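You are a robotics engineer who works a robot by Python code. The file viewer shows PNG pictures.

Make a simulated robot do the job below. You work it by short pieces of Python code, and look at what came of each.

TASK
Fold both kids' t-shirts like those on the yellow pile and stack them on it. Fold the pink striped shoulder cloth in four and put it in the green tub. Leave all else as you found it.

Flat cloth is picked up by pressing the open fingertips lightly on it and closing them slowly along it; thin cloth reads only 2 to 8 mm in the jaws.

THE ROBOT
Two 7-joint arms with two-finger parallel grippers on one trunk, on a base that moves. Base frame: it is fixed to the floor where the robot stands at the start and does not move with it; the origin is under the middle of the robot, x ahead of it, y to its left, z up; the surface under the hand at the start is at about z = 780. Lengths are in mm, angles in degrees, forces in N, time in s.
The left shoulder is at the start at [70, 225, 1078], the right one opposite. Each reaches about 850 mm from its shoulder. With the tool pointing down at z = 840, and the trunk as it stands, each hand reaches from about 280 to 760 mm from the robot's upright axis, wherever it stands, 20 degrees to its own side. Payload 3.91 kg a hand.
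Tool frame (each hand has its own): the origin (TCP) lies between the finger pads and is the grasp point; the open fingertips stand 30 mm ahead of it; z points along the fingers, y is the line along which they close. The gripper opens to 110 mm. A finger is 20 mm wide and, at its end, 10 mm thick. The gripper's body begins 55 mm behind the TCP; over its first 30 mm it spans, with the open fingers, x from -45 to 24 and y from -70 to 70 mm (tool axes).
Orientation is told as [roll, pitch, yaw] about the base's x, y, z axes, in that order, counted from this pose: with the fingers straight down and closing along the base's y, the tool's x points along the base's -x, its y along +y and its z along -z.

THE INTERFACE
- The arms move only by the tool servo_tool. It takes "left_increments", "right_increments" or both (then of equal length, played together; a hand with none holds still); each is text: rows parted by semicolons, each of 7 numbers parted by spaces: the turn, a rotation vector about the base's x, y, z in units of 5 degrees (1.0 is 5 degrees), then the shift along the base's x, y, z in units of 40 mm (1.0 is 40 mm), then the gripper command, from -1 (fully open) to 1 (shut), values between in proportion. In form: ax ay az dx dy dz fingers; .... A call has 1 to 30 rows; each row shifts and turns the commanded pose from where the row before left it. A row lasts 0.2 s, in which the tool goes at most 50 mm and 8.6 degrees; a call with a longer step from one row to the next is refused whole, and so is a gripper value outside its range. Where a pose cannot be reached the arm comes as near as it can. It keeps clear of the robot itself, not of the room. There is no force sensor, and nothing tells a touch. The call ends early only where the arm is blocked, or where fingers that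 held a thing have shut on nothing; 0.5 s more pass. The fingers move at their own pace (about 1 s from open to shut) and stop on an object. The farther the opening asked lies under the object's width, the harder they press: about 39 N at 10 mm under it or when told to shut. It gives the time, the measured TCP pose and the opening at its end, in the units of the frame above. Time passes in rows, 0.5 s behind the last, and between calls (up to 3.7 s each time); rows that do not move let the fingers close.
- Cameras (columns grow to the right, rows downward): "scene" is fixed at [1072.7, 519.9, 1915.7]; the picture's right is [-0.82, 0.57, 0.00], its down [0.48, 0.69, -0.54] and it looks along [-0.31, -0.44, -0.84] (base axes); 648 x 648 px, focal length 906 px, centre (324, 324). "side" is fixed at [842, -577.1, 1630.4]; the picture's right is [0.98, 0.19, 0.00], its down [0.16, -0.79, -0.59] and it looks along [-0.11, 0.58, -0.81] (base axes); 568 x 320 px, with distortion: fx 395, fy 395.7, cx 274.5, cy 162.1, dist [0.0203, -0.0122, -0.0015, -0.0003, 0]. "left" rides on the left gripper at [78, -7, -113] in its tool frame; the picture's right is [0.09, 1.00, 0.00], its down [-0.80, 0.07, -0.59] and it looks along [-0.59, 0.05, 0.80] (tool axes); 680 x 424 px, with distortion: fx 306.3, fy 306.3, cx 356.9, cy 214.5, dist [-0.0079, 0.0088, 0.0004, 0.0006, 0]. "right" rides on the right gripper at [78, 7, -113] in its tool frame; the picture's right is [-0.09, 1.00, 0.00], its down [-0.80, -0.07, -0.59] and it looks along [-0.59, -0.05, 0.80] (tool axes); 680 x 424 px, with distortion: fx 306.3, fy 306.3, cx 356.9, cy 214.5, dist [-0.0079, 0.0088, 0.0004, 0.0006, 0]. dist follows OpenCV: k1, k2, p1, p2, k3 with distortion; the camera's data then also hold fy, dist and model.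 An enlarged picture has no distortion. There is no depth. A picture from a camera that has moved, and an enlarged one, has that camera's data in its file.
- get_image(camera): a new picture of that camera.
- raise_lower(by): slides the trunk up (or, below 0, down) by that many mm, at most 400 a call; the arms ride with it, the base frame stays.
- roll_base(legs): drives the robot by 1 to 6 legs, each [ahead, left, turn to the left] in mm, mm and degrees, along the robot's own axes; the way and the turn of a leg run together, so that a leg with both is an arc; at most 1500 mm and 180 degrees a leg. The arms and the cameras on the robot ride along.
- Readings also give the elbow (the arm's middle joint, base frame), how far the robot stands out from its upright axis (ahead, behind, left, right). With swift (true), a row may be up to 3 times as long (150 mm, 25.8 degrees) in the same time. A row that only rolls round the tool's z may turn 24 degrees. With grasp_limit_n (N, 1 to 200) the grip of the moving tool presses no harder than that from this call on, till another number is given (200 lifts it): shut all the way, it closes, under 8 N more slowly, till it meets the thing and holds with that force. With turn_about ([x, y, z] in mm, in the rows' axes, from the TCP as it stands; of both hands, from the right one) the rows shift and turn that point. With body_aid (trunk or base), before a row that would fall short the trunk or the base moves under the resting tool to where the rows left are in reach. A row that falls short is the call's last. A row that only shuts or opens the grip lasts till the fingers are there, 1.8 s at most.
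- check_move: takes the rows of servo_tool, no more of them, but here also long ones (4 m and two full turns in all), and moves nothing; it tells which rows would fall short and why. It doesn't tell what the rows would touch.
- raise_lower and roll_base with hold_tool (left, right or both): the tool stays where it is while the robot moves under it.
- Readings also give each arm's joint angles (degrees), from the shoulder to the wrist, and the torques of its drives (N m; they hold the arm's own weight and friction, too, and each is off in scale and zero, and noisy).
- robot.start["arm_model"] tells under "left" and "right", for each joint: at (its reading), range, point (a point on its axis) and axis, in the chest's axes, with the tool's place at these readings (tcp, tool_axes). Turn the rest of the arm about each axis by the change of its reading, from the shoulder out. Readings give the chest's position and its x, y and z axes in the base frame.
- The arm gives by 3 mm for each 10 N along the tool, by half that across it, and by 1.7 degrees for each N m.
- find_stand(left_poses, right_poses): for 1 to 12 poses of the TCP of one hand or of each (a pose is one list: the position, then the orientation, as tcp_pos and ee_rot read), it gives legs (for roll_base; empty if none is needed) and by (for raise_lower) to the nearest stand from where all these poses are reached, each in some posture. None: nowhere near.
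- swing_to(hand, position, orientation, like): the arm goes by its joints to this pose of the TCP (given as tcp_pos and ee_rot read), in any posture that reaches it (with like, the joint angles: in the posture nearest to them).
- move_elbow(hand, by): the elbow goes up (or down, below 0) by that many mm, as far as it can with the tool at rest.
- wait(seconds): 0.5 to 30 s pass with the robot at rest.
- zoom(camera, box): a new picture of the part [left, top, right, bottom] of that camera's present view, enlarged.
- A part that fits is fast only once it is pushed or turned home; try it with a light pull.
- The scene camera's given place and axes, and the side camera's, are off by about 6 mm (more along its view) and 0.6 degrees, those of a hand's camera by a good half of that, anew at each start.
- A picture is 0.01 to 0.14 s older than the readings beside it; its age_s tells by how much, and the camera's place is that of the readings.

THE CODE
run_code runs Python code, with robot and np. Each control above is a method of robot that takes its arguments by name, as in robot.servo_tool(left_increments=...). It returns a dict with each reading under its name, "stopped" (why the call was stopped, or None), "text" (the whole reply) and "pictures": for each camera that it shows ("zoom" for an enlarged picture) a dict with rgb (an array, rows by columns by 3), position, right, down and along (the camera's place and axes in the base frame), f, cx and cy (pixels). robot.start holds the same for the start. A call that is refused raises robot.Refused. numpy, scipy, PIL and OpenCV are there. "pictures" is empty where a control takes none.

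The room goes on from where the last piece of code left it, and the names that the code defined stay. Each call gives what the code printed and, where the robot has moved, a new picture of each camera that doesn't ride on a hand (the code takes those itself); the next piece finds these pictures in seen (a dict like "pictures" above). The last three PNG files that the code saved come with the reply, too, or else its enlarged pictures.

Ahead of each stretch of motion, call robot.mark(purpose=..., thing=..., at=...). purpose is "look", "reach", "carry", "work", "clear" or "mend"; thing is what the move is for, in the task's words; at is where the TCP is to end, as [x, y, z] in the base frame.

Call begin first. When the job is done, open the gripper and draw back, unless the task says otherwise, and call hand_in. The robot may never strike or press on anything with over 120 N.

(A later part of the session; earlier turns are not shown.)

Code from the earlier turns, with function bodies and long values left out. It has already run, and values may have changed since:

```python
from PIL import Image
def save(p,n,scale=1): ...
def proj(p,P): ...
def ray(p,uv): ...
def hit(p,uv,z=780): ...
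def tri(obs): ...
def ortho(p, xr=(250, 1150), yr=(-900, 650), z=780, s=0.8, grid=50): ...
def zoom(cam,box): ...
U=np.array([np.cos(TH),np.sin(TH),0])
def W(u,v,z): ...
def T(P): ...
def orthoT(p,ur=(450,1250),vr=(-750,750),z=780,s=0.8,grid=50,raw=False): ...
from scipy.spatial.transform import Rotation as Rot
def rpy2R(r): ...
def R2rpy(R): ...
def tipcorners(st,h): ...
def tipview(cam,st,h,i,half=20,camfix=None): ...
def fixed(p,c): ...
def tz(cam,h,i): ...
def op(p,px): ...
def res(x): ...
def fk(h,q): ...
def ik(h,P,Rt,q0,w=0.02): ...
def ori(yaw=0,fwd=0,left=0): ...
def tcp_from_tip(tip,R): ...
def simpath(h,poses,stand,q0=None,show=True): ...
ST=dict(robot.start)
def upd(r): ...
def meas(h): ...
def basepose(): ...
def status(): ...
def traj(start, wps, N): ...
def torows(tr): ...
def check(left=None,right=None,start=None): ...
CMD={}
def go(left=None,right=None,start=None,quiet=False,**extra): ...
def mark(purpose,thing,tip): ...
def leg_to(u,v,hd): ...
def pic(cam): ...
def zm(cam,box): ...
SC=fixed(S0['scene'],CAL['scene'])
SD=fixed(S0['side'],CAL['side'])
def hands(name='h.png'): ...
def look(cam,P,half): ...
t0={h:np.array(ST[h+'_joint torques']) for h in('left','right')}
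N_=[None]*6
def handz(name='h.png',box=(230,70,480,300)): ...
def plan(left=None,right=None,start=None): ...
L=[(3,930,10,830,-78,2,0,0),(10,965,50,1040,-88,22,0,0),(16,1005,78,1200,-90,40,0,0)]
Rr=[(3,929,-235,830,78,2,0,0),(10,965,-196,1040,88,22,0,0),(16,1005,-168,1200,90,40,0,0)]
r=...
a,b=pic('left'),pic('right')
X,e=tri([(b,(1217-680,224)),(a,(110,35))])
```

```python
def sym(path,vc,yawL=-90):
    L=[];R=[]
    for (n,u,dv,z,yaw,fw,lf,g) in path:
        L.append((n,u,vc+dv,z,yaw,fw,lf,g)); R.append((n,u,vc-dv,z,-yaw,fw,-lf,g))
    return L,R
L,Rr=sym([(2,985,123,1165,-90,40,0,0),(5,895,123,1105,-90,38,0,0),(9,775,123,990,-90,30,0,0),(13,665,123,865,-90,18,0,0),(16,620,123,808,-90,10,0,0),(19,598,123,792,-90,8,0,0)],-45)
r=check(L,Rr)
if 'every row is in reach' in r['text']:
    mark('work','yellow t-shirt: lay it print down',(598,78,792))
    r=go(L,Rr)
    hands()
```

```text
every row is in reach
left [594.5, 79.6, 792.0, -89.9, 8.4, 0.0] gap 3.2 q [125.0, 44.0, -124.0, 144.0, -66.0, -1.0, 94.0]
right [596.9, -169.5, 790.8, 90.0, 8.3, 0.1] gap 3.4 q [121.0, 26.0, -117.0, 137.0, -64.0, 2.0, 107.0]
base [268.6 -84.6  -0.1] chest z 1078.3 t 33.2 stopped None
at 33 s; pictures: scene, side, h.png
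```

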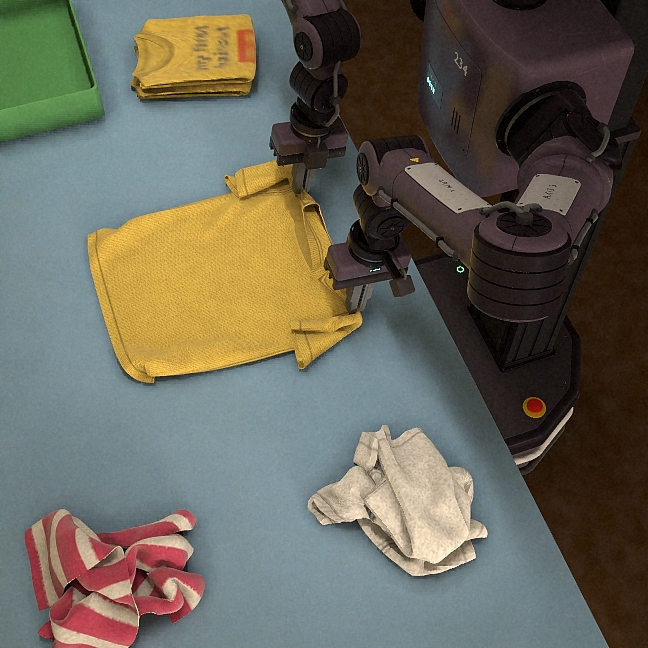

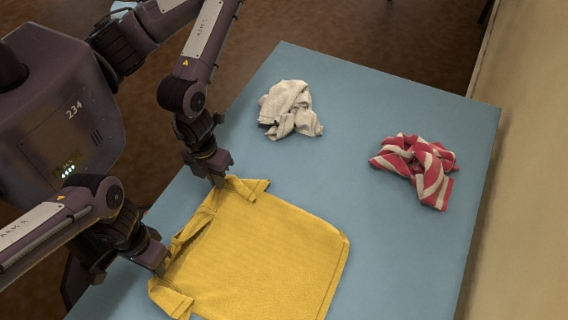

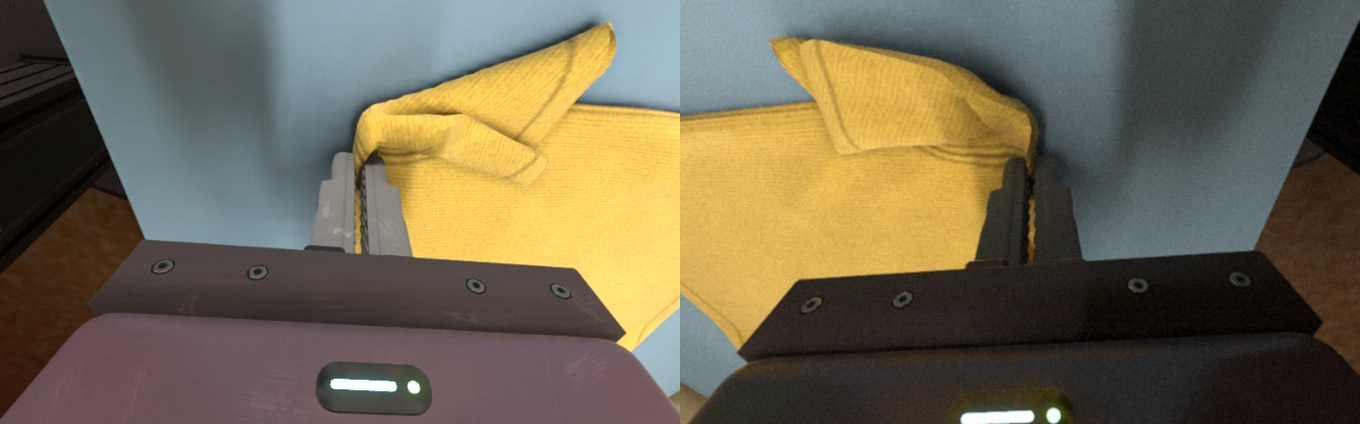

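```python
z1=zm('scene',[70,110,390,430]); save(z1,'a.png',1.7)
z2=zm('side',[120,160,390,320]); save(z2,'b.png',2)
orthoT([SC,z1],(480,1060),(-330,270),783,1.8).save('c.png')
```

```text
at 33 s; pictures: a.png, b.png, c.png
```

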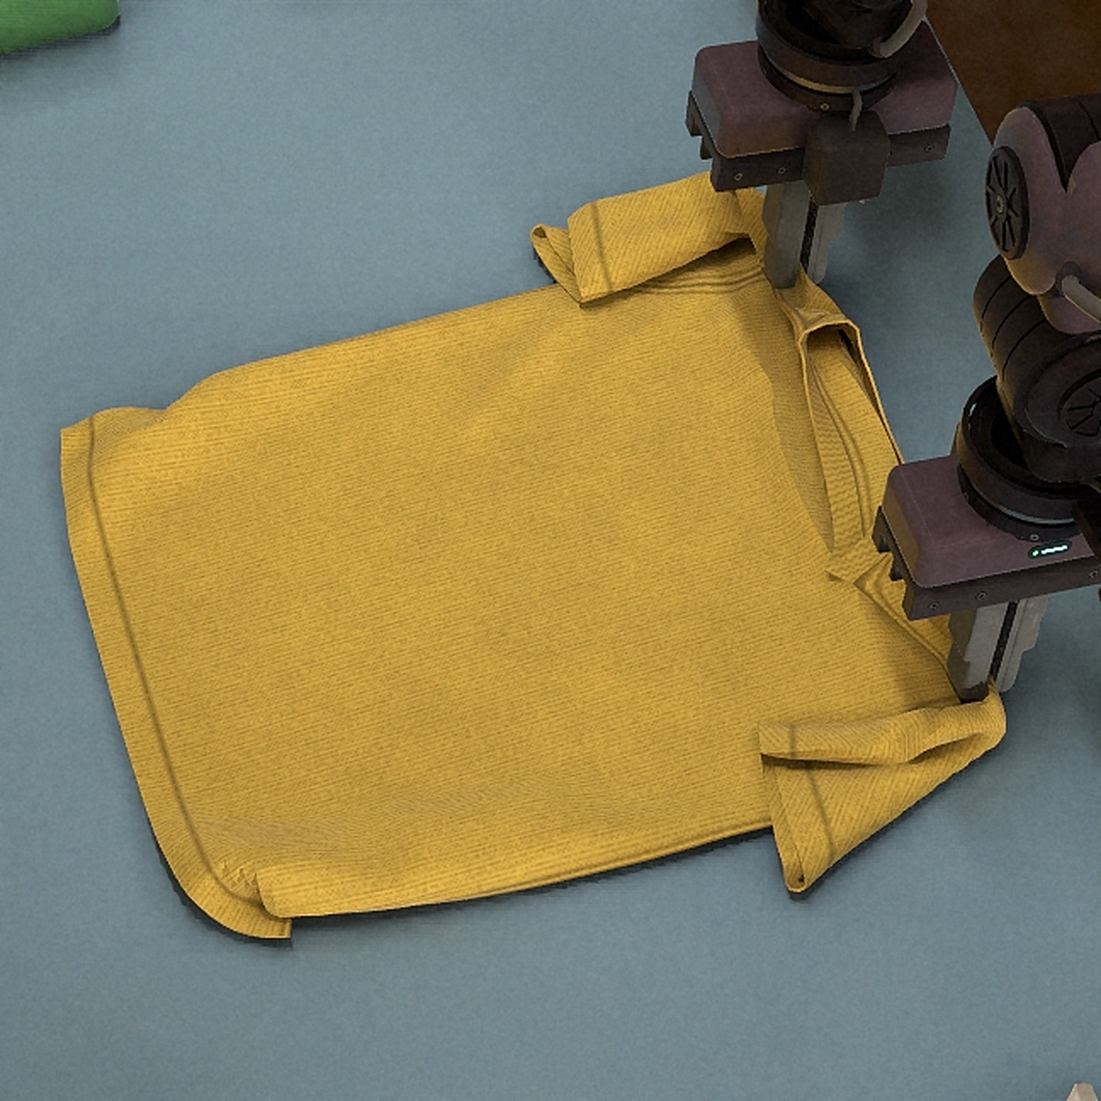

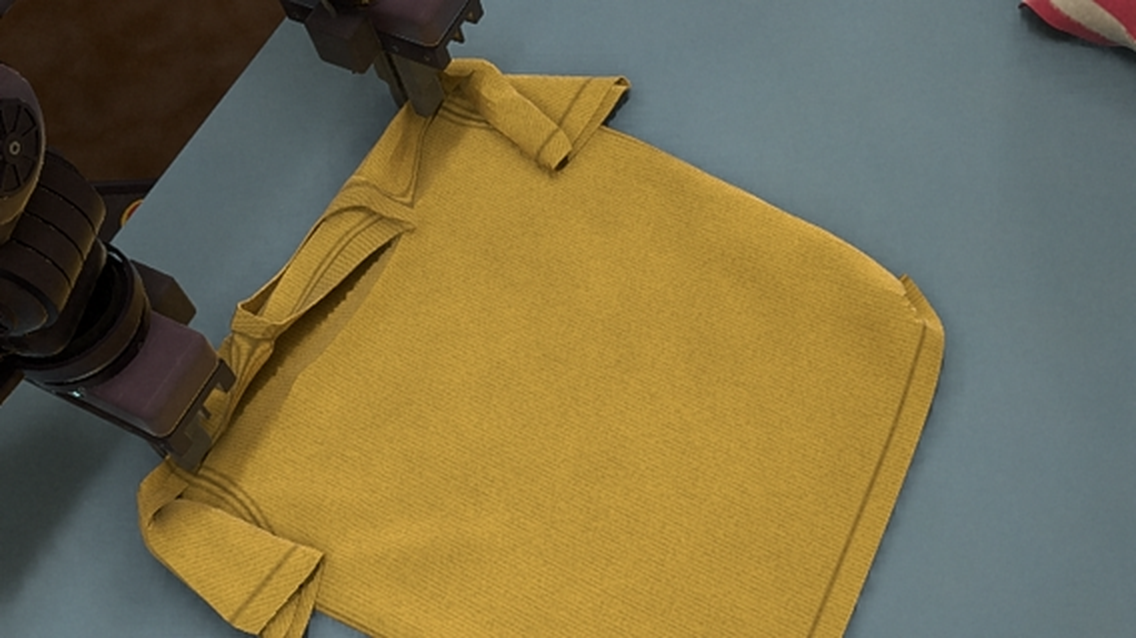

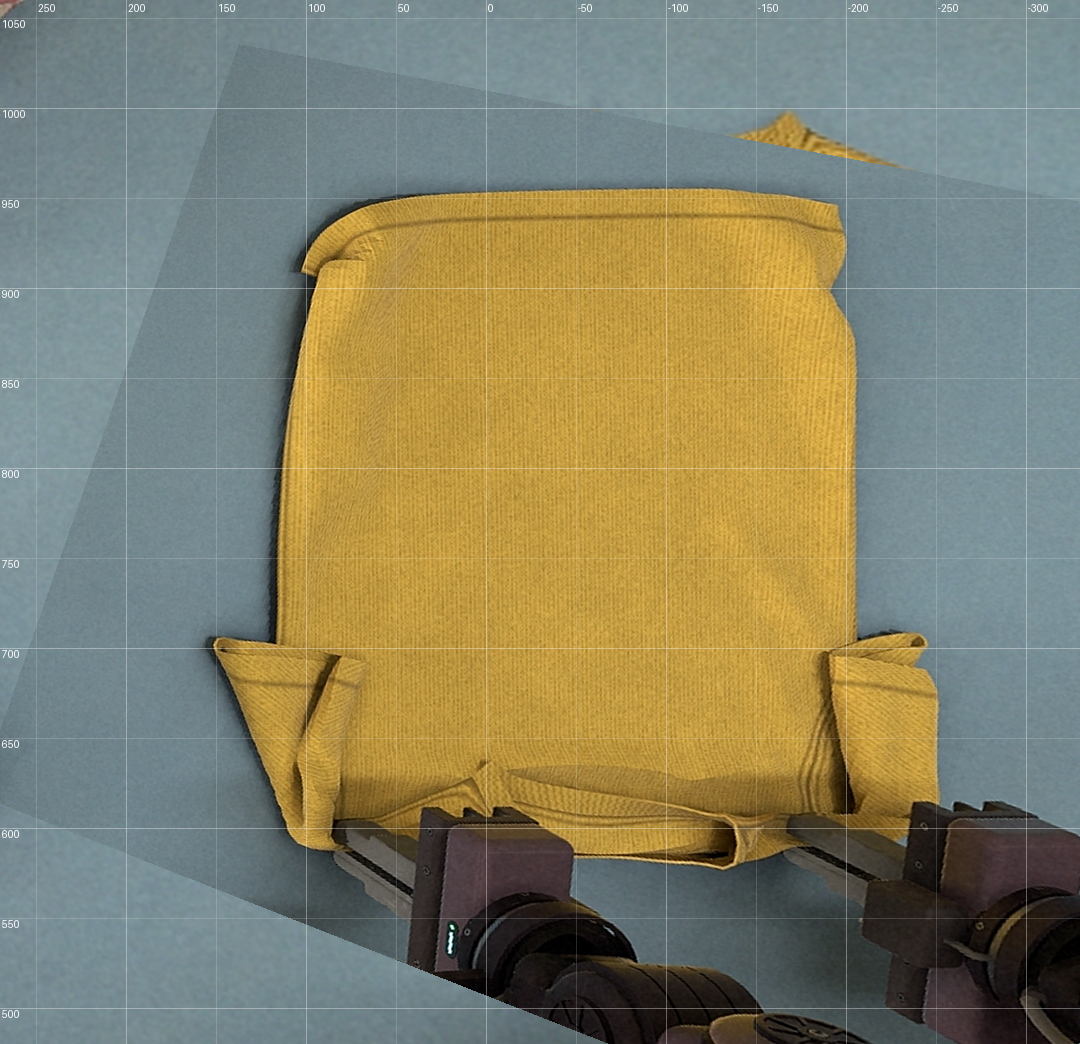

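```python
L,Rr=sym([(3,585,123,792,-90,4,0,28),(7,545,123,793,-90,-10,0,34),(11,560,135,880,-80,-8,0,45)],-45)
r=check(L,Rr)
if 'every row is in reach' in r['text']:
    mark('clear','yellow t-shirt',(560,90,880))
    r=go(L,Rr)
    hands()
    z1=zm('scene',[70,110,410,450]); z2=zm('side',[120,160,390,320]); save(z2,'b.png',2)
    orthoT([z1],(470,1020),(-330,270),783,1.8).save('c.png')
```

```text
every row is in reach
left [558.4, 92.1, 880.0, -80.0, -8.2, 0.2] gap 45.1 q [139.0, 49.0, -118.0, 140.0, -74.0, 35.0, 97.0]
right [560.2, -180.3, 879.0, 80.1, -8.1, 0.2] gap 45.4 q [130.0, 35.0, -108.0, 135.0, -69.0, 35.0, 110.0]
base [268.6 -84.6  -0.1] chest z 1077.8 t 36.8 stopped None
at 37 s; pictures: scene, side, h.png, b.png, c.png
```

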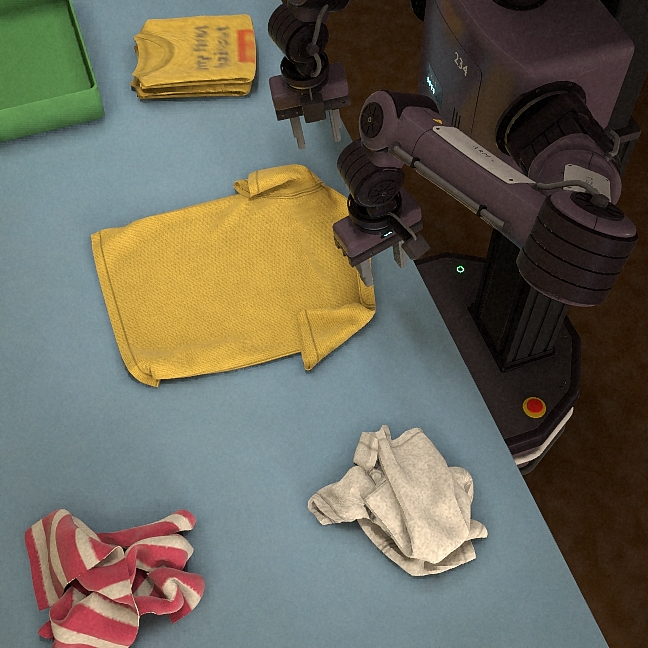

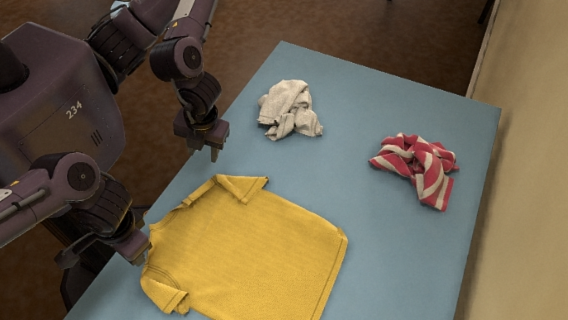

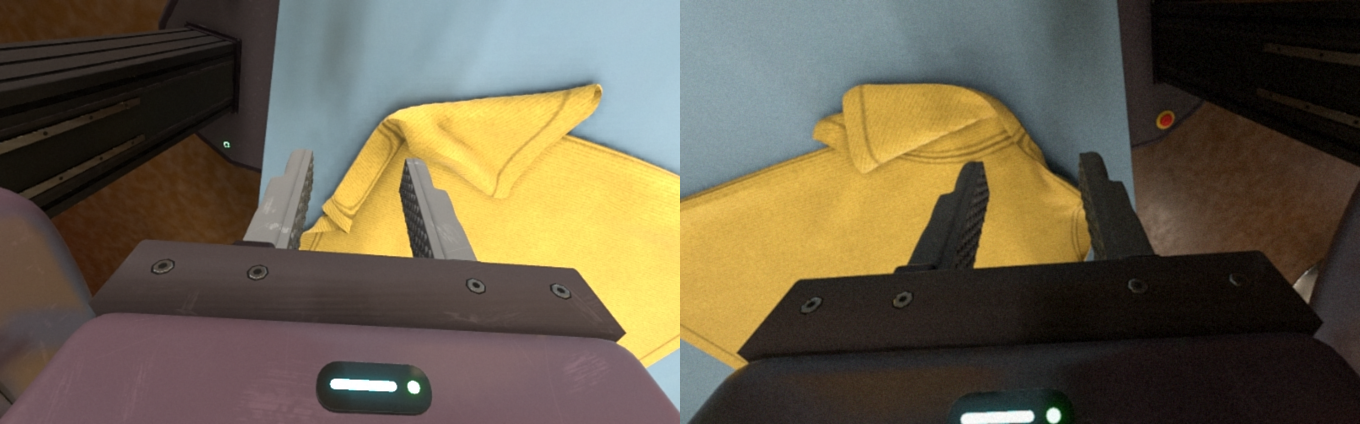

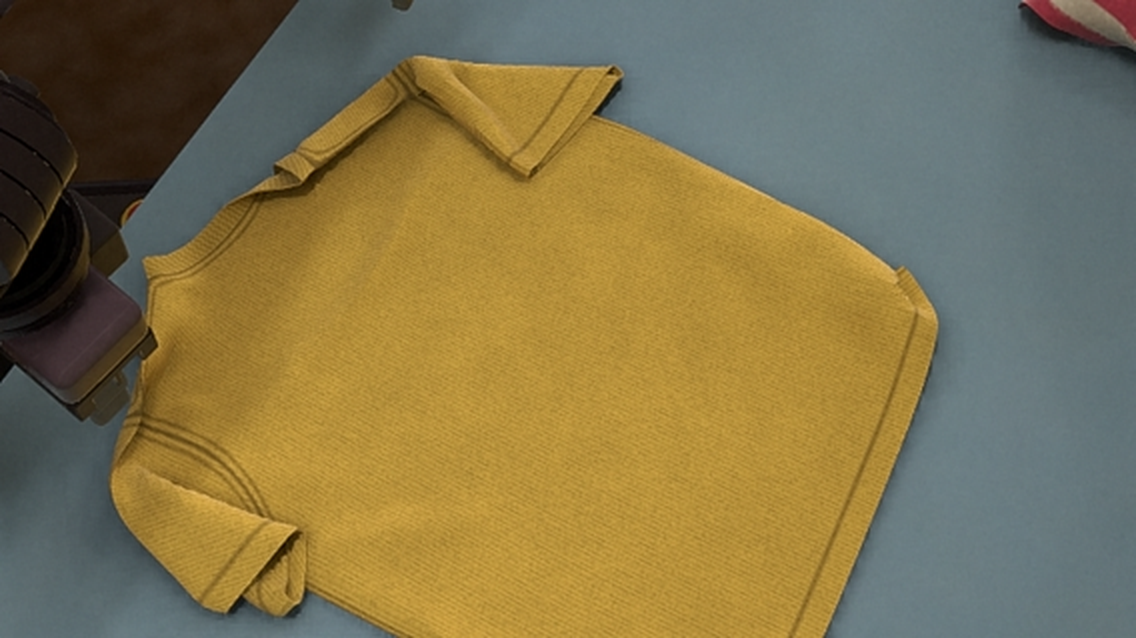

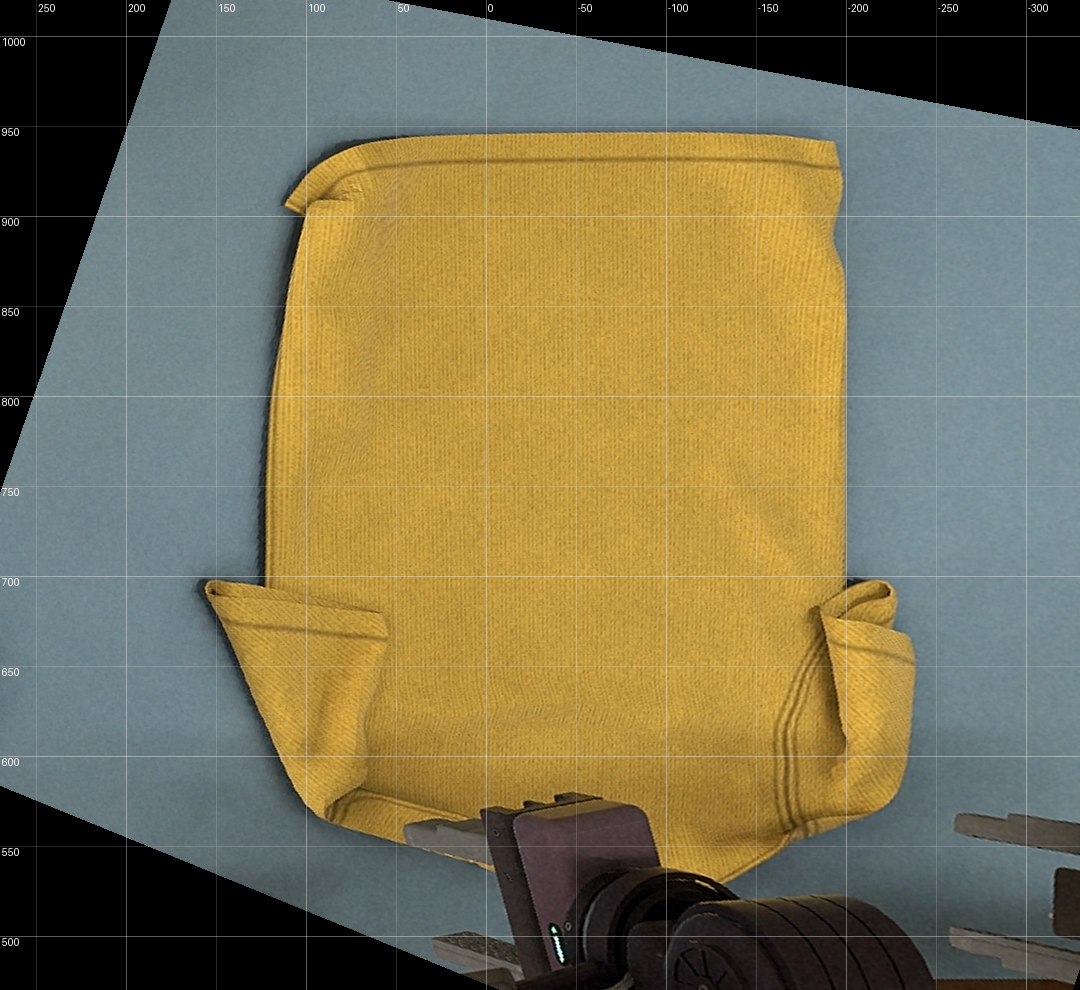

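```python
def crop4(pics,name,w=680):
    ims=[Image.fromarray(p['rgb'].astype(np.uint8)) for p in pics]
    ws=[max(ims[i].width for i in range(k,len(ims),2)) for k in range(min(2,len(ims)))]
    M=Image.new('RGB',(680*2,680*((len(ims)+1)//2)))
    for k,im in enumerate(ims): M.paste(im,((k%2)*680,(k//2)*680))
    M.save(name)
def handlook(h,P,half=80):
    p=pic(h); uv=proj(p,W(*P)); hx=half*680/424
    cx=np.clip(uv[0],hx,680-hx); cy=np.clip(uv[1],half,424-half)
    return zm(h,[cx-hx,cy-half,cx+hx,cy+half])
A=[look('scene',(640,-195,795),54),look('scene',(640,100,795),54),handlook('right',(640,-195,795),70),handlook('left',(640,100,795),80),look('side',(640,-195,795),30),look('side',(640,100,795),30)]
M=Image.new('RGB',(1360,648+424+320))
for k,(x,y) in enumerate([(0,0),(680,0),(0,648),(680,648),(0,1072),(680,1072)]): M.paste(Image.fromarray(A[k]['rgb'].astype(np.uint8)),(x,y))
M.save('a.png')
c1=zm('scene',[390,0,648,258]); c2=zm('side',[0,20,300,240])
f=lambda p: Image.fromarray((255*(p['rgb']/255.)**0.55).astype(np.uint8))
M=Image.new('RGB',(1250,648)); M.paste(f(c1),(0,0)); M.paste(f(c2),(660,0)); M.save('b.png')
```

```text
at 37 s; pictures: a.png, b.png
```

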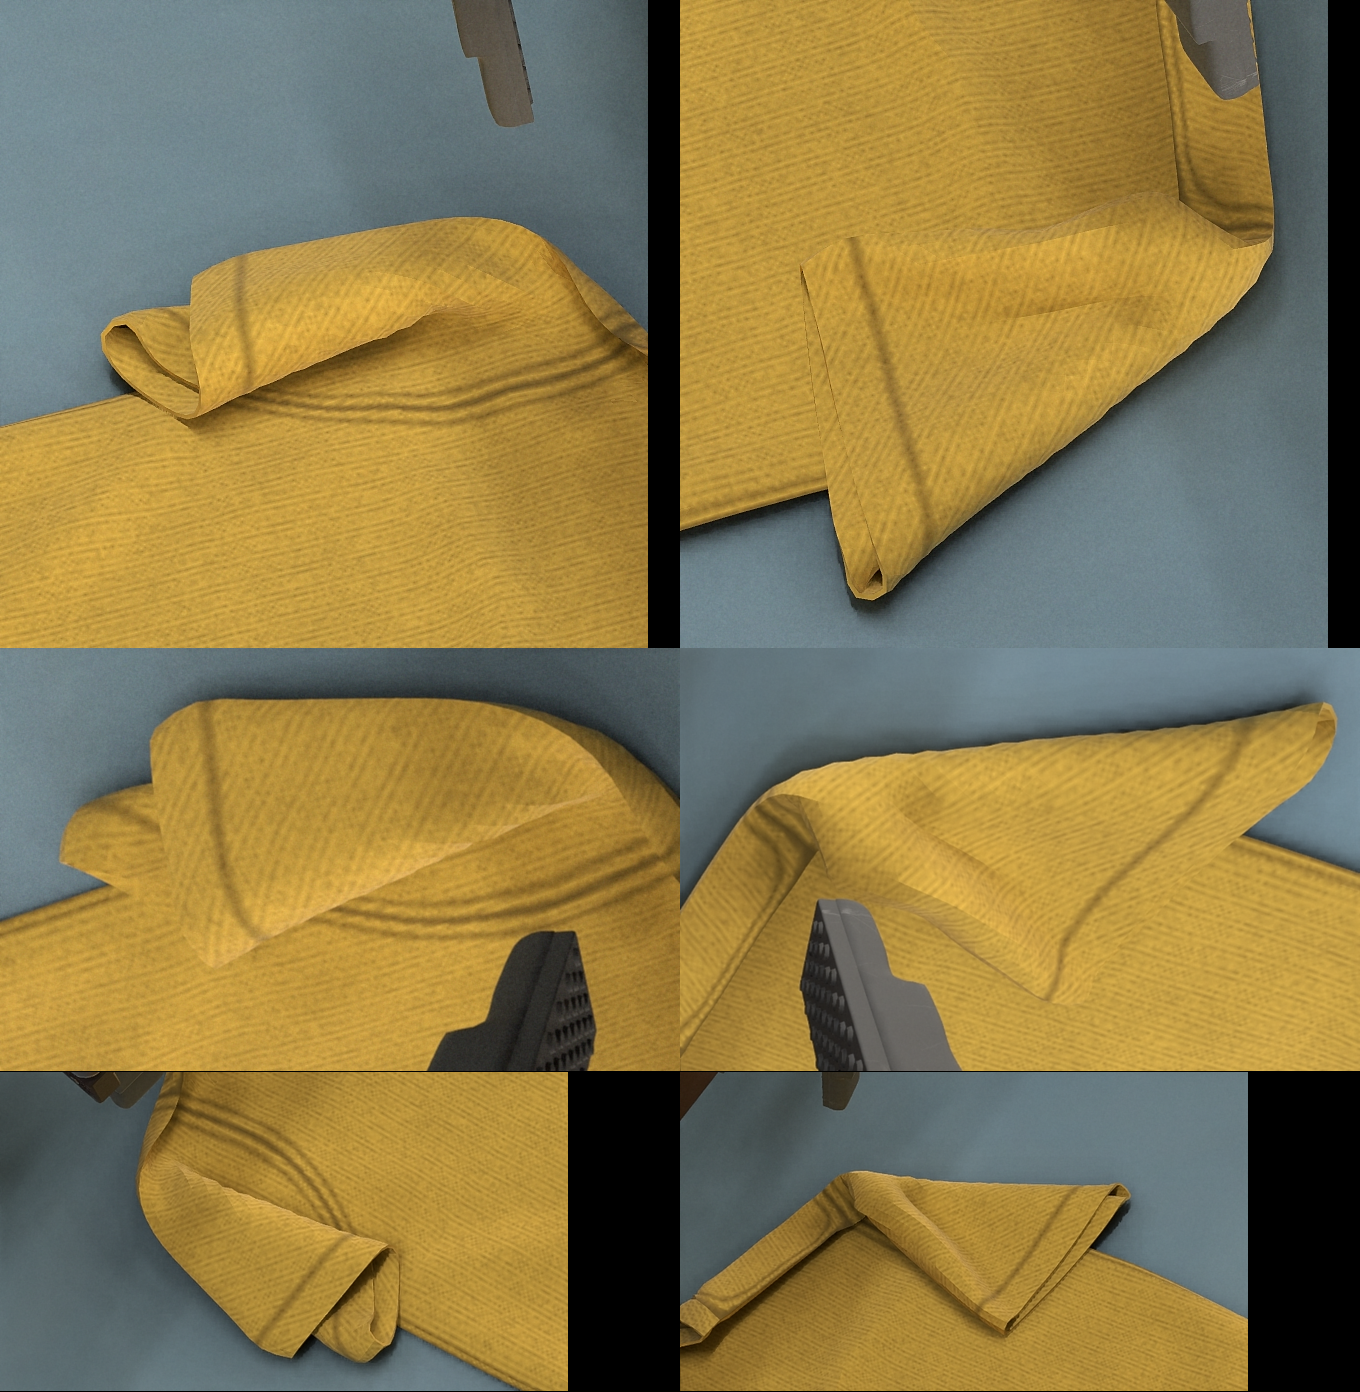

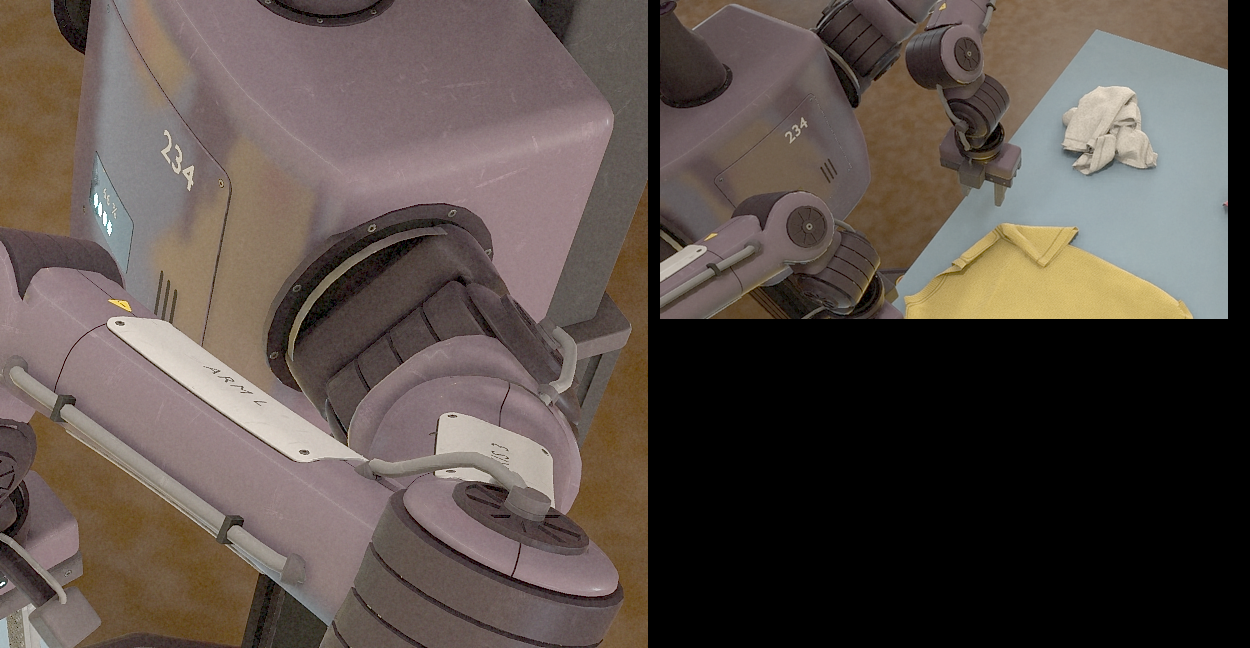

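```python
def t3(*obs):
    X,e=tri(list(obs)); print(T(X).round(1),e); return T(X)
t3((A[0],(192,417)),(A[2],(210,317)),(A[4],(390,175)))
t3((A[0],(247,392)),(A[2],(262,292)),(A[4],(353,165)))
t3((A[0],(191,278)),(A[2],(152,87)),(A[4],(293,284)))
t3((A[0],(430,314)),(A[2],(520,182)),(A[4],(225,125)))
t3((A[1],(122,264)),(A[3],(408,355)),(A[5],(325,261)))
t3((A[1],(172,238)),(A[3],(372,350)),(A[5],(297,238)))
t3((A[1],(190,598)),(A[3],(650,58)),(A[5],(448,118)))
print('chest'); t3((c1,(179,160)),(c2,(136,130))); t3((c1,(165,318)),(c2,(170,177)))
def hit_u(p,uv,u):
    o,d=ray(p,uv); return T(o+d*(u-o@U)/(d@U))
for u in (380,400,420): print(u,hit_u(SC,(470,197),u).round(),hit_u(SD,(95,185),u).round(),hit_u(SD,(60,217),u).round())
```

```text
[ 681.7 -178.7  792.7] [2.1, 1.6, 2.7]
[ 666.  -181.6  793.7] [1.7, 1.5, 2.1]
[ 667.3 -230.   787. ] [0.6, 0.6, 0.7]
[ 605.3 -190.3  789.6] [5.7, 7.1, 1.6]
[681.8  63.5 790.4] [1.3, 0.8, 0.8]
[667.9  64.7 797.6] [0.5, 0.5, 0.5]
[694.9 158.3 786.9] [0.1, 1.8, 1.8]
chest
[ 406.6  -48.5 1096.7] [0.0, 0.0]
[403.9 -39.2 990. ] [0.2, 0.2]
380 [380.  -3. 870.] [380. -84. 872.] [ 380. -183.  886.]
400 [400.  28. 910.] [400. -92. 898.] [ 400. -188.  911.]
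420 [420.  59. 951.] [ 420. -101.  924.] [ 420. -193.  937.]
at 37 s; pictures: none, as the robot has not moved
```

```python
t3((z2,(147/2,258/2)),(pic('right'),(1088-680,250)))
print(T(hit(z2,(147/2,258/2),783)).round(), T(hit(z2,(243/2,197/2),783)).round())
def check_at(stand,left=None,right=None,dz=0):
    b=basepose(); d=np.array([b[0]-stand[0],b[1]-stand[1],-dz])
    sh=lambda w: None if w is None else [(x[0],*[None if x[1+i] is None else x[1+i]+d[i] for i in range(3)],*x[4:]) for x in w]
    return check(sh(left),sh(right))
def rightfold():
    L=[(11,645,-160,850,-165,0,0,45),(15,655,-198,787,-172,0,0,45),(17,655,-190,830,-168,0,0,0),(21,635,-95,900,-145,0,0,0),(26,615,20,800,-120,0,0,0)]
    R=[(11,900,-200,850,8,0,0,32),(15,920,-182,780,0,0,0,32),(17,920,-178,800,0,0,0,0),(21,920,-140,830,0,0,-15,0),(26,920,-100,795,0,0,-35,0)]
    return L,R
for s in ((340,-120),(340,-40),(320,-120),(330,-160)):
    print(s); check_at(s,*rightfold())
```

```text
[ 541.4 -103.1  858.1] [3.2, 3.2]
[504. -83. 783.] [531. -23. 783.]
(340, -120)
STEP left [39.1 10. ]
left hand would fall short: row 25, 26 (row 25: joint 4, 5 at its end (1 is at the shoulder); short by 8.0 mm and 1.0 degrees; the last pose is in reach with the trunk moved by 50.0 mm; with body_aid the robot looks for a place from which the rows are in reach)
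right hand would fall short: row 22, 23, 24, 25, 26 (row 22: the arm would meet the robot's body; short by 11.0 mm and 4.0 degrees; no clear posture reaches the last pose from here; it does with the base 71.0 mm ahead and 71.0 to the left and the trunk moved by 150.0; it does with the tool turned by [8.0, -11.0, 6.0] degrees about the base axes; with body_aid the robot looks for a place from which the rows are in reach)
(340, -40)
STEP left [39.1 10. ]
right hand would fall short: row 24, 25, 26 (row 24: the arm would meet the robot's body; short by 11.0 mm and 3.0 degrees; the last pose is in reach with the trunk moved by 100.0 mm; with body_aid the robot looks for a place from which the rows are in reach)
(320, -120)
STEP left [39.1 10. ]
right hand would fall short: row 21, 22, 23, 24, 25, 26 (row 21: the arm would meet the robot's body; short by 6.0 mm and 2.0 degrees; no clear posture reaches the last pose from here; it does with the base 0.0 mm ahead and 100.0 to the left; it does with the tool turned by [8.0, -11.0, 6.0] degrees about the base axes; with body_aid the robot looks for a place from which the rows are in reach)
(330, -160)
STEP left [39.1 10. ]
left hand would fall short: row 25, 26 (row 25: joint 4, 5 at its end (1 is at the shoulder); short by 31.0 mm and 4.0 degrees; the last pose is in reach with the trunk moved by 50.0 mm; with body_aid the robot looks for a place from which the rows are in reach)
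right hand would fall short: row 20, 21, 22, 23, 24, 25, 26 (row 20: the arm would meet the robot's body; short by 4.0 mm and 1.0 degrees; no clear posture reaches the last pose from here; it does with the base 141.0 mm ahead and 141.0 to the left; with body_aid the robot looks for a place from which the rows are in reach)
at 37 s; pictures: scene, side
```

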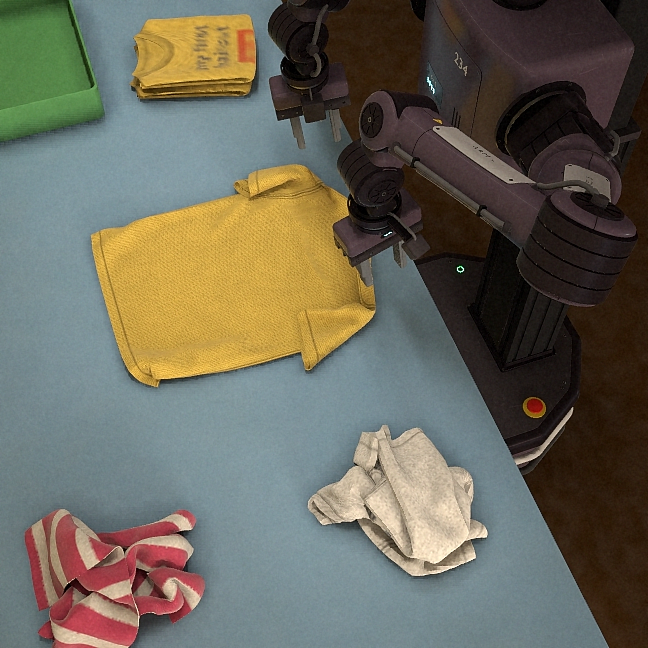

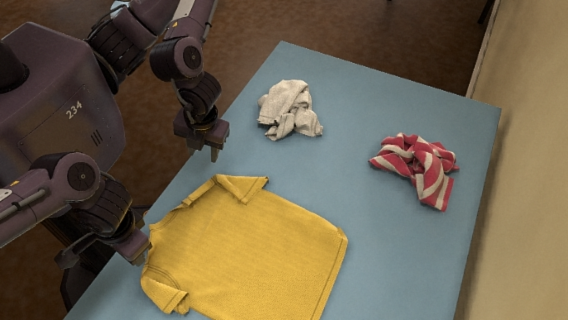

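```python
def rightfold():
    L=[(12,645,-160,850,-160,0,0,45),(15,655,-198,787,-172,0,0,45),(17,655,-190,830,-168,0,0,0),(21,635,-95,900,-145,0,0,0),(26,615,20,800,-120,0,0,0)]
    R=[(12,900,-200,850,8,0,0,32),(15,920,-182,780,0,0,0,32),(17,920,-178,800,0,0,0,0),(21,920,-140,830,0,0,-15,0),(26,920,-92,795,0,0,-35,0),(28,920,-40,795,0,0,-30,0)]
    return L,R
def mirror(w,vc=-40): return [(x[0],x[1],2*vc-x[2],x[3],-x[4],x[5],-x[6],x[7]) for x in w]
for s,dz in (((345,-40),100),((345,-40),130),((360,-40),130)):
    print(s,dz); L,R=rightfold(); check_at(s,L,R,dz); check_at(s,mirror(R),mirror(L),dz)
```

```text
(345, -40) 100
right hand would fall short: row 24, 25, 26, 27, 28 (row 24: the arm would meet the robot's body; short by 10.0 mm and 3.0 degrees; the last pose is in reach with the trunk moved by -50.0 mm; with body_aid the robot looks for a place from which the rows are in reach)
left hand would fall short: row 24, 25, 26, 27, 28 (row 24: the arm would meet the robot's body; short by 11.0 mm and 3.0 degrees; no clear posture reaches the last pose from here; it does with the base 71.0 mm ahead and -71.0 to the left; it does with the tool turned by [-14.0, 4.0, 0.0] degrees about the base axes; with body_aid the robot looks for a place from which the rows are in reach)
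(345, -40) 130
right hand would fall short: row 24, 25, 26, 27, 28 (row 24: the arm would meet the robot's body; short by 13.0 mm and 4.0 degrees; no clear posture reaches the last pose from here; it does with the base 71.0 mm ahead and 71.0 to the left; it does with the tool turned by [8.0, -12.0, 5.0] degrees about the base axes; with body_aid the robot looks for a place from which the rows are in reach)
left hand would fall short: row 24, 25, 26, 27, 28 (row 24: joint 5 at its end (1 is at the shoulder); short by 14.0 mm and 4.0 degrees; no clear posture reaches the last pose from here; it does with the base 0.0 mm ahead and -100.0 to the left; it does with the tool turned by [-3.0, -13.0, -8.0] degrees about the base axes; with body_aid the robot looks for a place from which the rows are in reach)
(360, -40) 130
right hand would fall short: row 24, 25, 26, 27, 28 (row 24: joint 5 at its end (1 is at the shoulder); short by 6.0 mm and 2.0 degrees; the last pose is in reach with the trunk moved by -50.0 mm; with body_aid the robot looks for a place from which the rows are in reach)
left hand would fall short: row 24, 25, 26, 27, 28 (row 24: joint 5 at its end (1 is at the shoulder); short by 8.0 mm and 3.0 degrees; the last pose is in reach with the trunk moved by -50.0 mm; with body_aid the robot looks for a place from which the rows are in reach)
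at 37 s; pictures: scene, side
```

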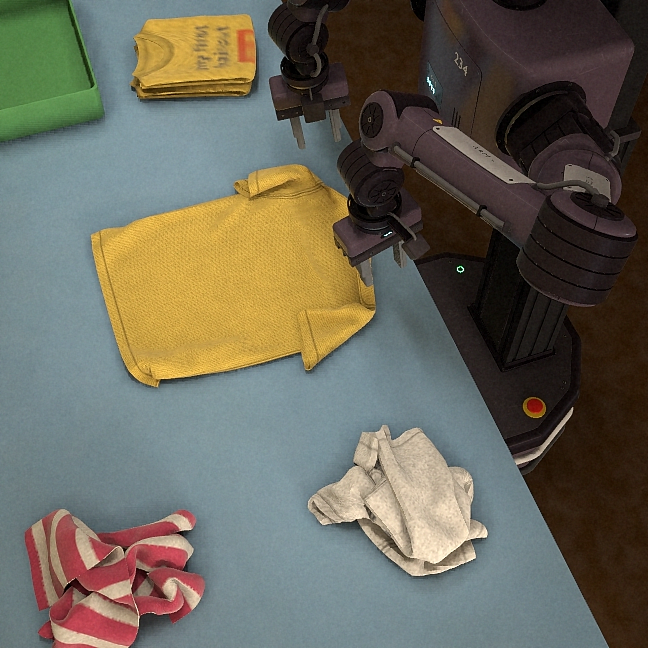

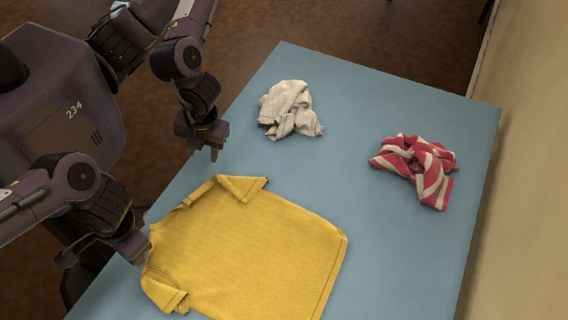

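```python
def rightfold(lf=-28,fw=12):
    L=[(12,645,-160,850,-160,0,0,45),(15,655,-198,787,-172,0,0,45),(17,655,-190,830,-168,0,0,0),(21,635,-95,900,-145,0,0,0),(26,615,20,800,-120,0,0,0)]
    R=[(12,900,-200,850,8,0,0,32),(15,920,-182,780,0,0,0,32),(17,920,-178,800,0,0,0,0),(21,920,-140,830,0,6,-12,0),(26,920,-92,795,0,fw,lf,0),(28,920,-45,795,0,fw,lf+10,0)]
    return L,R
def segd(a,b,c,d):
    s=np.linspace(0,1,15)[:,None]; P=a+(b-a)*s; Q=c+(d-c)*s
    return np.linalg.norm(P[:,None]-Q[None],axis=2).min()
def caps(h,q):
    p,R,pts,_=fk(h,q)
    return [(pts[1],pts[3],55),(pts[3],pts[4],48),(pts[4],pts[5],48),(pts[5],pts[6],48),(p-85*R[:,2]-45*R[:,1],p-85*R[:,2]+45*R[:,1],38),(p-55*R[:,2],p+25*R[:,2],20),(p-120*R[:,2],p-120*R[:,2]+85*R[:,0],22)]
def clearance(L,R,stand=None,dz=0,step=2):
    b=basepose(); 
    if stand is None: stand=(b[0],b[1],b[2])
    d=np.array([b[0]-stand[0],b[1]-stand[1],-dz]); N=int(max(w[-1][0] for w in (L,R) if w))
    Rb=Rot.from_euler('z',b[2],degrees=True).as_matrix()
    q={h:np.array(ST[h+'_joint angles']) for h in('left','right')}; out=[]; trs={}
    for h,w in(('left',L),('right',R)):
        s=(CMD[h] if h in CMD else meas(h)).copy(); s[:3]-=d; trs[h]=traj(s,w,N) if w else np.tile(s,(N+1,1))
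    for n in range(0,N+1,step):
        for h in q:
            a=trs[h][n]; Rr_=ori(*a[3:6]); P=Rb.T@(tcp_from_tip(a[:3]+d,Rr_)-np.array([b[0],b[1],ST['chest position'][2]]))-[4,0,0]
            q[h],e,an=ik(h,P,Rb.T@Rr_,q[h])
        out.append(round(min(segd(x[0],x[1],y[0],y[1])-x[2]-y[2] for x in caps('left',q['left']) for y in caps('right',q['right']))))
    print('arm clearance',out)
def check(left=None,right=None,start=None,n=500):
    kw,trs=plan(left,right,start); r=robot.check_move(**kw); print(r['text'][:n]); return r
for s,dz in (((350,-40,0),60),((350,-40,0),100)):
    print(s,dz); L,R=rightfold(); check_at(s,L,R,dz); check_at(s,mirror(R),mirror(L),dz); clearance(L,R,s,dz)
Image.new('RGB',(8,8)).save('x.png')
```

```text
(350, -40, 0) 60
every row is in reach
every row is in reach
arm clearance [174, 149, 99, 50, 61, 83, 78, 53, 49, 50, 76, 89, 92, 76, 81]
(350, -40, 0) 100
every row is in reach
every row is in reach
arm clearance [174, 149, 99, 50, 61, 83, 78, 53, 53, 51, 71, 91, 83, 65, 72]
at 37 s; pictures: scene, side, x.png
```

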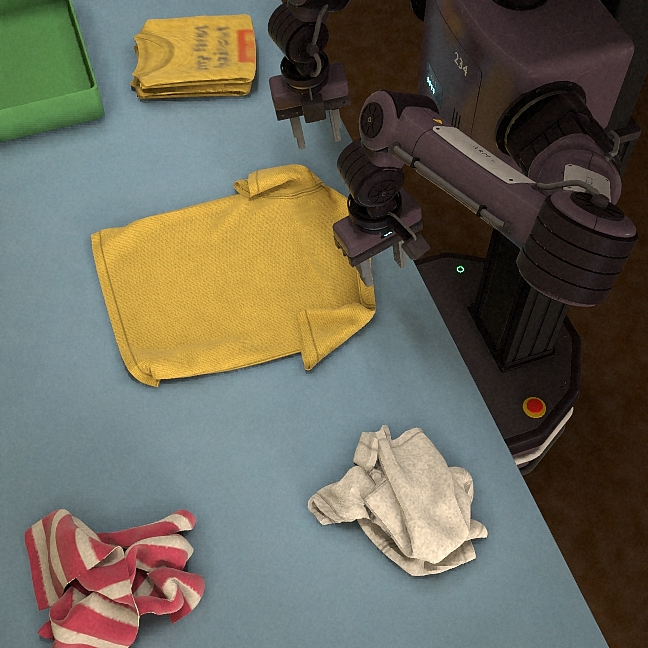

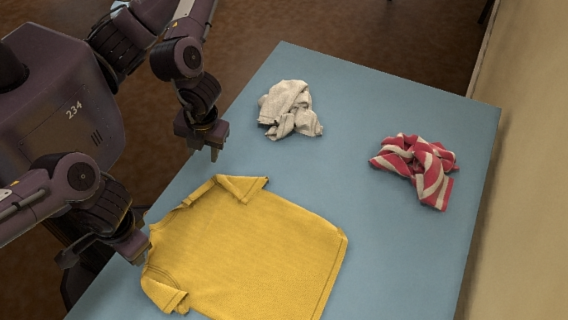

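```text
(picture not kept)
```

```python
mark('reach','yellow t-shirt: right cuff and hem corner',(655,-198,787))
upd(robot.raise_lower(by=70)); upd(robot.roll_base(legs=[leg_to(350,-40,0)])); CMD.clear(); status()
L=[(9,648,-150,870,-152,0,0,45),(13,655,-198,812,-172,0,0,45)]
R=[(9,900,-190,860,12,0,0,32),(13,920,-182,805,0,0,0,32)]
clearance(L,R)
r=check(L,R)
if 'every row is in reach' in r['text']:
    go(L,R); a,b=handz(box=(180,30,540,260))
```

```text
left [639.3, 137.0, 950.5, -79.9, -8.2, 0.2] gap 45.1 q [139.0, 49.0, -118.0, 140.0, -74.0, 36.0, 97.0]
right [641.8, -135.5, 949.1, 80.2, -8.1, 0.2] gap 45.4 q [131.0, 35.0, -108.0, 135.0, -69.0, 35.0, 110.0]
base [347.7 -40.9   0.1] chest z 1147.0 t 40.0 stopped None
arm clearance [176, 136, 63, 61, 84, 72, 52]
STEP left [40.7  9.6]
STEP right [39.1  9.5]
every row is in reach
STEP left [40.7  9.6]
STEP right [39.1  9.5]
Traceback (most recent call last):
  File "code24", line 9, in <module>
    go(L,R); a,b=handz(box=(180,30,540,260))
    ~~^^^^^
  File "code9", line 58, in go
    r=upd(robot.servo_tool(**kw,**extra))
          ~~~~~~~~~~~~~~~~^^^^^^^^^^^^^^
Refused: row 4 steps farther than a row can; nothing moved
at 40 s; pictures: scene, side
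```

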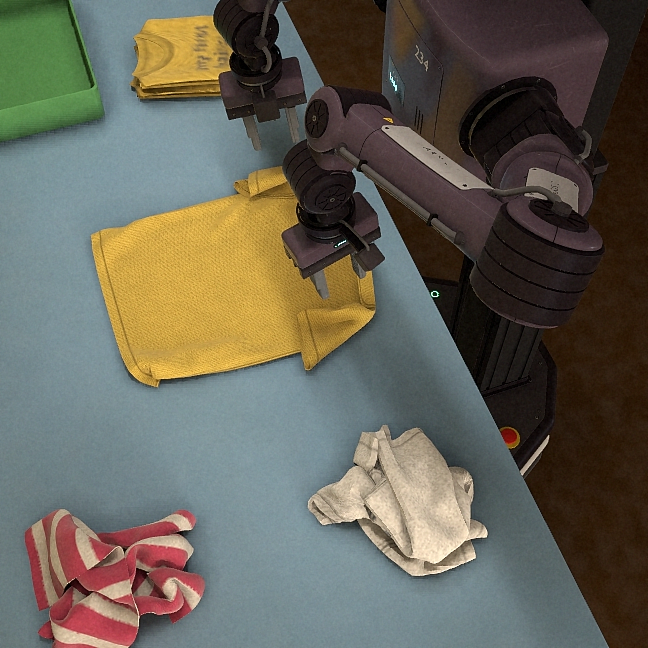

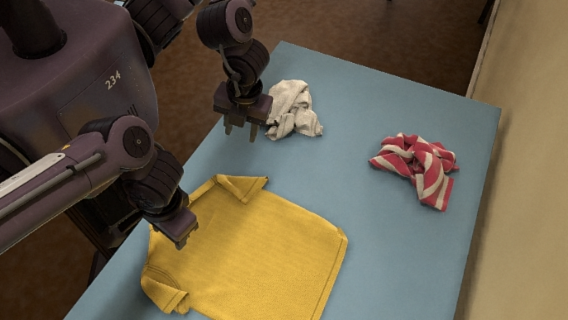

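```python
def fit(left,right,lim=(49,8.4)):
    for it in range(12):
        N=int(max(w[-1][0] for w in (left,right) if w)); k=1
        for h,w in(('left',left),('right',right)):
            if w:
                _,mx=torows(traj(CMD[h] if h in CMD else meas(h),w,N)); k=max(k,mx[0]/lim[0],mx[1]/lim[1])
        if k<=1: return left,right
        f=np.ceil(N*k)/N
        sc=lambda w: None if not w else [((x[0]*f if x[0]!=N else round(N*f)),*x[1:]) for x in w]
        left,right=sc(left),sc(right)
    return left,right
def do(left=None,right=None,m=None,force=False,**kw):
    left,right=fit(left,right)
    k,_=plan(left,right); r=robot.check_move(**k)
    if 'every row is in reach' not in r['text'] and not force:
        print('NOT DONE:',r['text'][:700]); return False
    if m: mark(*m)
    go(left,right,**kw); return True
if do(L,R): a,b=handz(box=(180,30,540,260))
```

```text
left [655.4, -198.0, 812.2, -171.9, -0.2, -0.2] gap 45.1 q [105.0, -19.0, -108.0, 92.0, -66.0, 13.0, 30.0]
right [920.6, -181.8, 805.3, 0.0, -0.1, 0.0] gap 33.4 q [103.0, 20.0, -123.0, 75.0, -66.0, 19.0, 146.0]
base [347.7 -40.9   0.1] chest z 1147.1 t 44.7 stopped None
at 45 s; pictures: scene, side, h.png
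```

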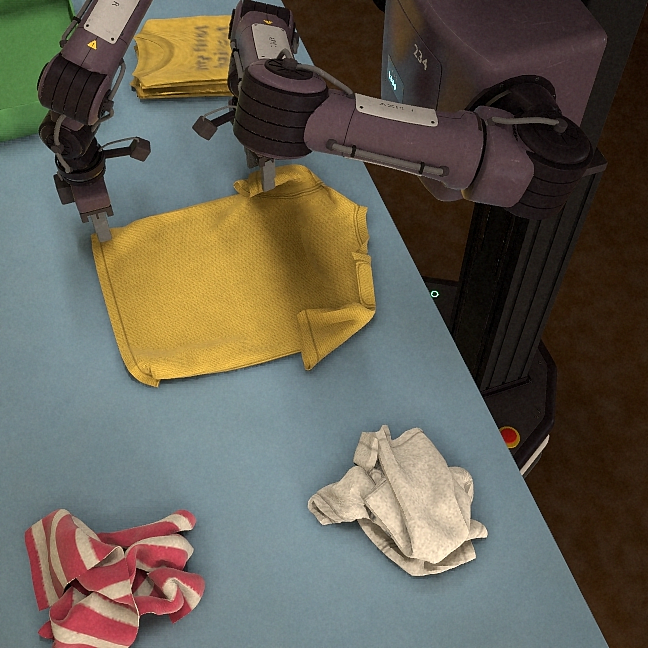

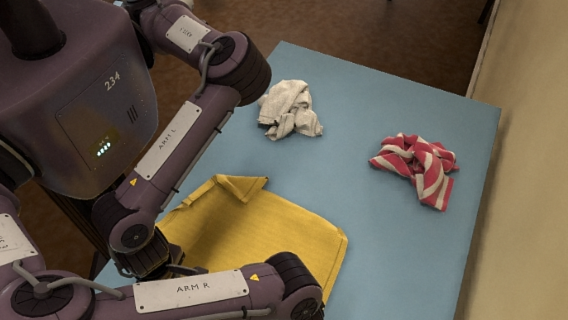

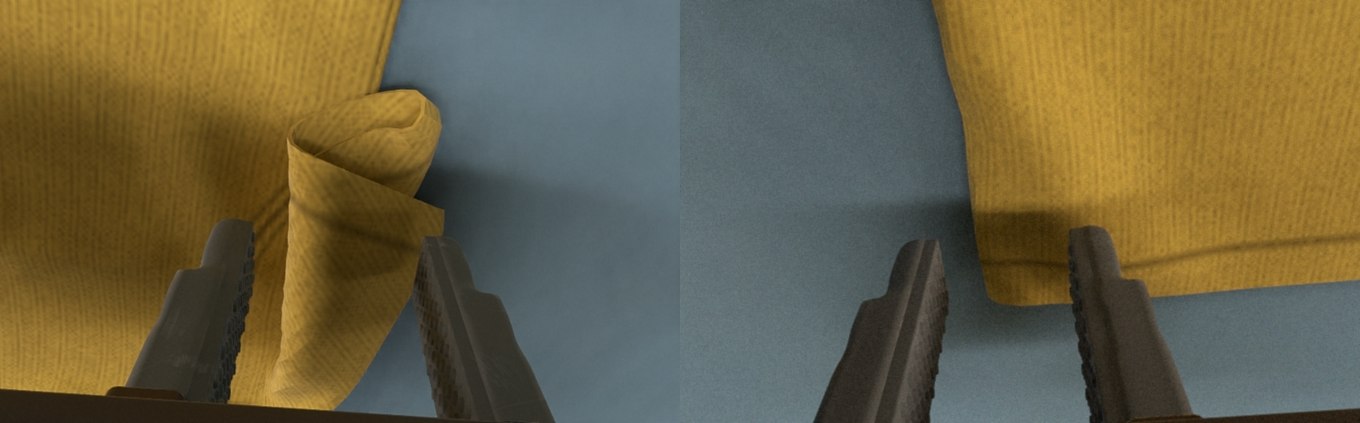

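```python
for uv in ((443,210),(443,232),(415,275),(335,405),(290,137)): print(uv,T(hit(a,uv,787)).round(1))
for uv in ((308,300),(300,262),(290,200),(280,110),(500,290)): print(uv,T(hit(b,uv,784)).round(1),T(hit(b,uv,790)).round(1))
t3((b,(310,302)),(SC,(91.5,235)))
```

```text
(443, 210) [ 666.2 -230.8  787. ]
(443, 232) [ 659.  -233.3  787. ]
(415, 275) [ 641.8 -229.6  787. ]
(335, 405) [ 577.2 -217.1  787. ]
(290, 137) [ 677.3 -180.   787. ]
(308, 300) [ 944.4 -190.5  784. ] [ 940.6 -189.8  790. ]
(300, 262) [ 930.2 -191.4  784. ] [ 927.  -190.7  790. ]
(290, 200) [ 909.6 -191.8  784. ] [ 907.2 -191.1  790. ]
(280, 110) [ 884.4 -191.1  784. ] [ 883.  -190.4  790. ]
(500, 290) [ 945.9 -127.9  784. ] [ 942.2 -129.7  790. ]
[ 941.1 -188.7  788.4] [1.4, 1.4]
at 45 s; pictures: none, as the robot has not moved
```

```python
L=[(2,648,-215,800,-178,0,0,29),(4,648,-216,781,-178,0,0,29),(5,*N_,29),(9,*N_,0),(10,*N_,0)]
R=[(2,924,-174,795,0,0,0,33),(4,924,-174,779,0,0,0,33),(5,*N_,33),(9,*N_,0),(10,*N_,0)]
if do(L,R): a,b=handz(box=(180,30,540,260))
```

```text
left [648.0, -215.9, 785.0, -178.1, 0.1, -0.1] gap 4.8 q [87.0, -21.0, -100.0, 82.0, -80.0, -2.0, 15.0]
right [924.7, -172.6, 782.4, 0.2, -0.1, -0.0] gap 5.8 q [99.0, 18.0, -120.0, 70.0, -66.0, 17.0, 144.0]
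base [347.7 -40.9   0.1] chest z 1146.3 t 53.5 stopped None
at 54 s; pictures: scene, side, h.png
```

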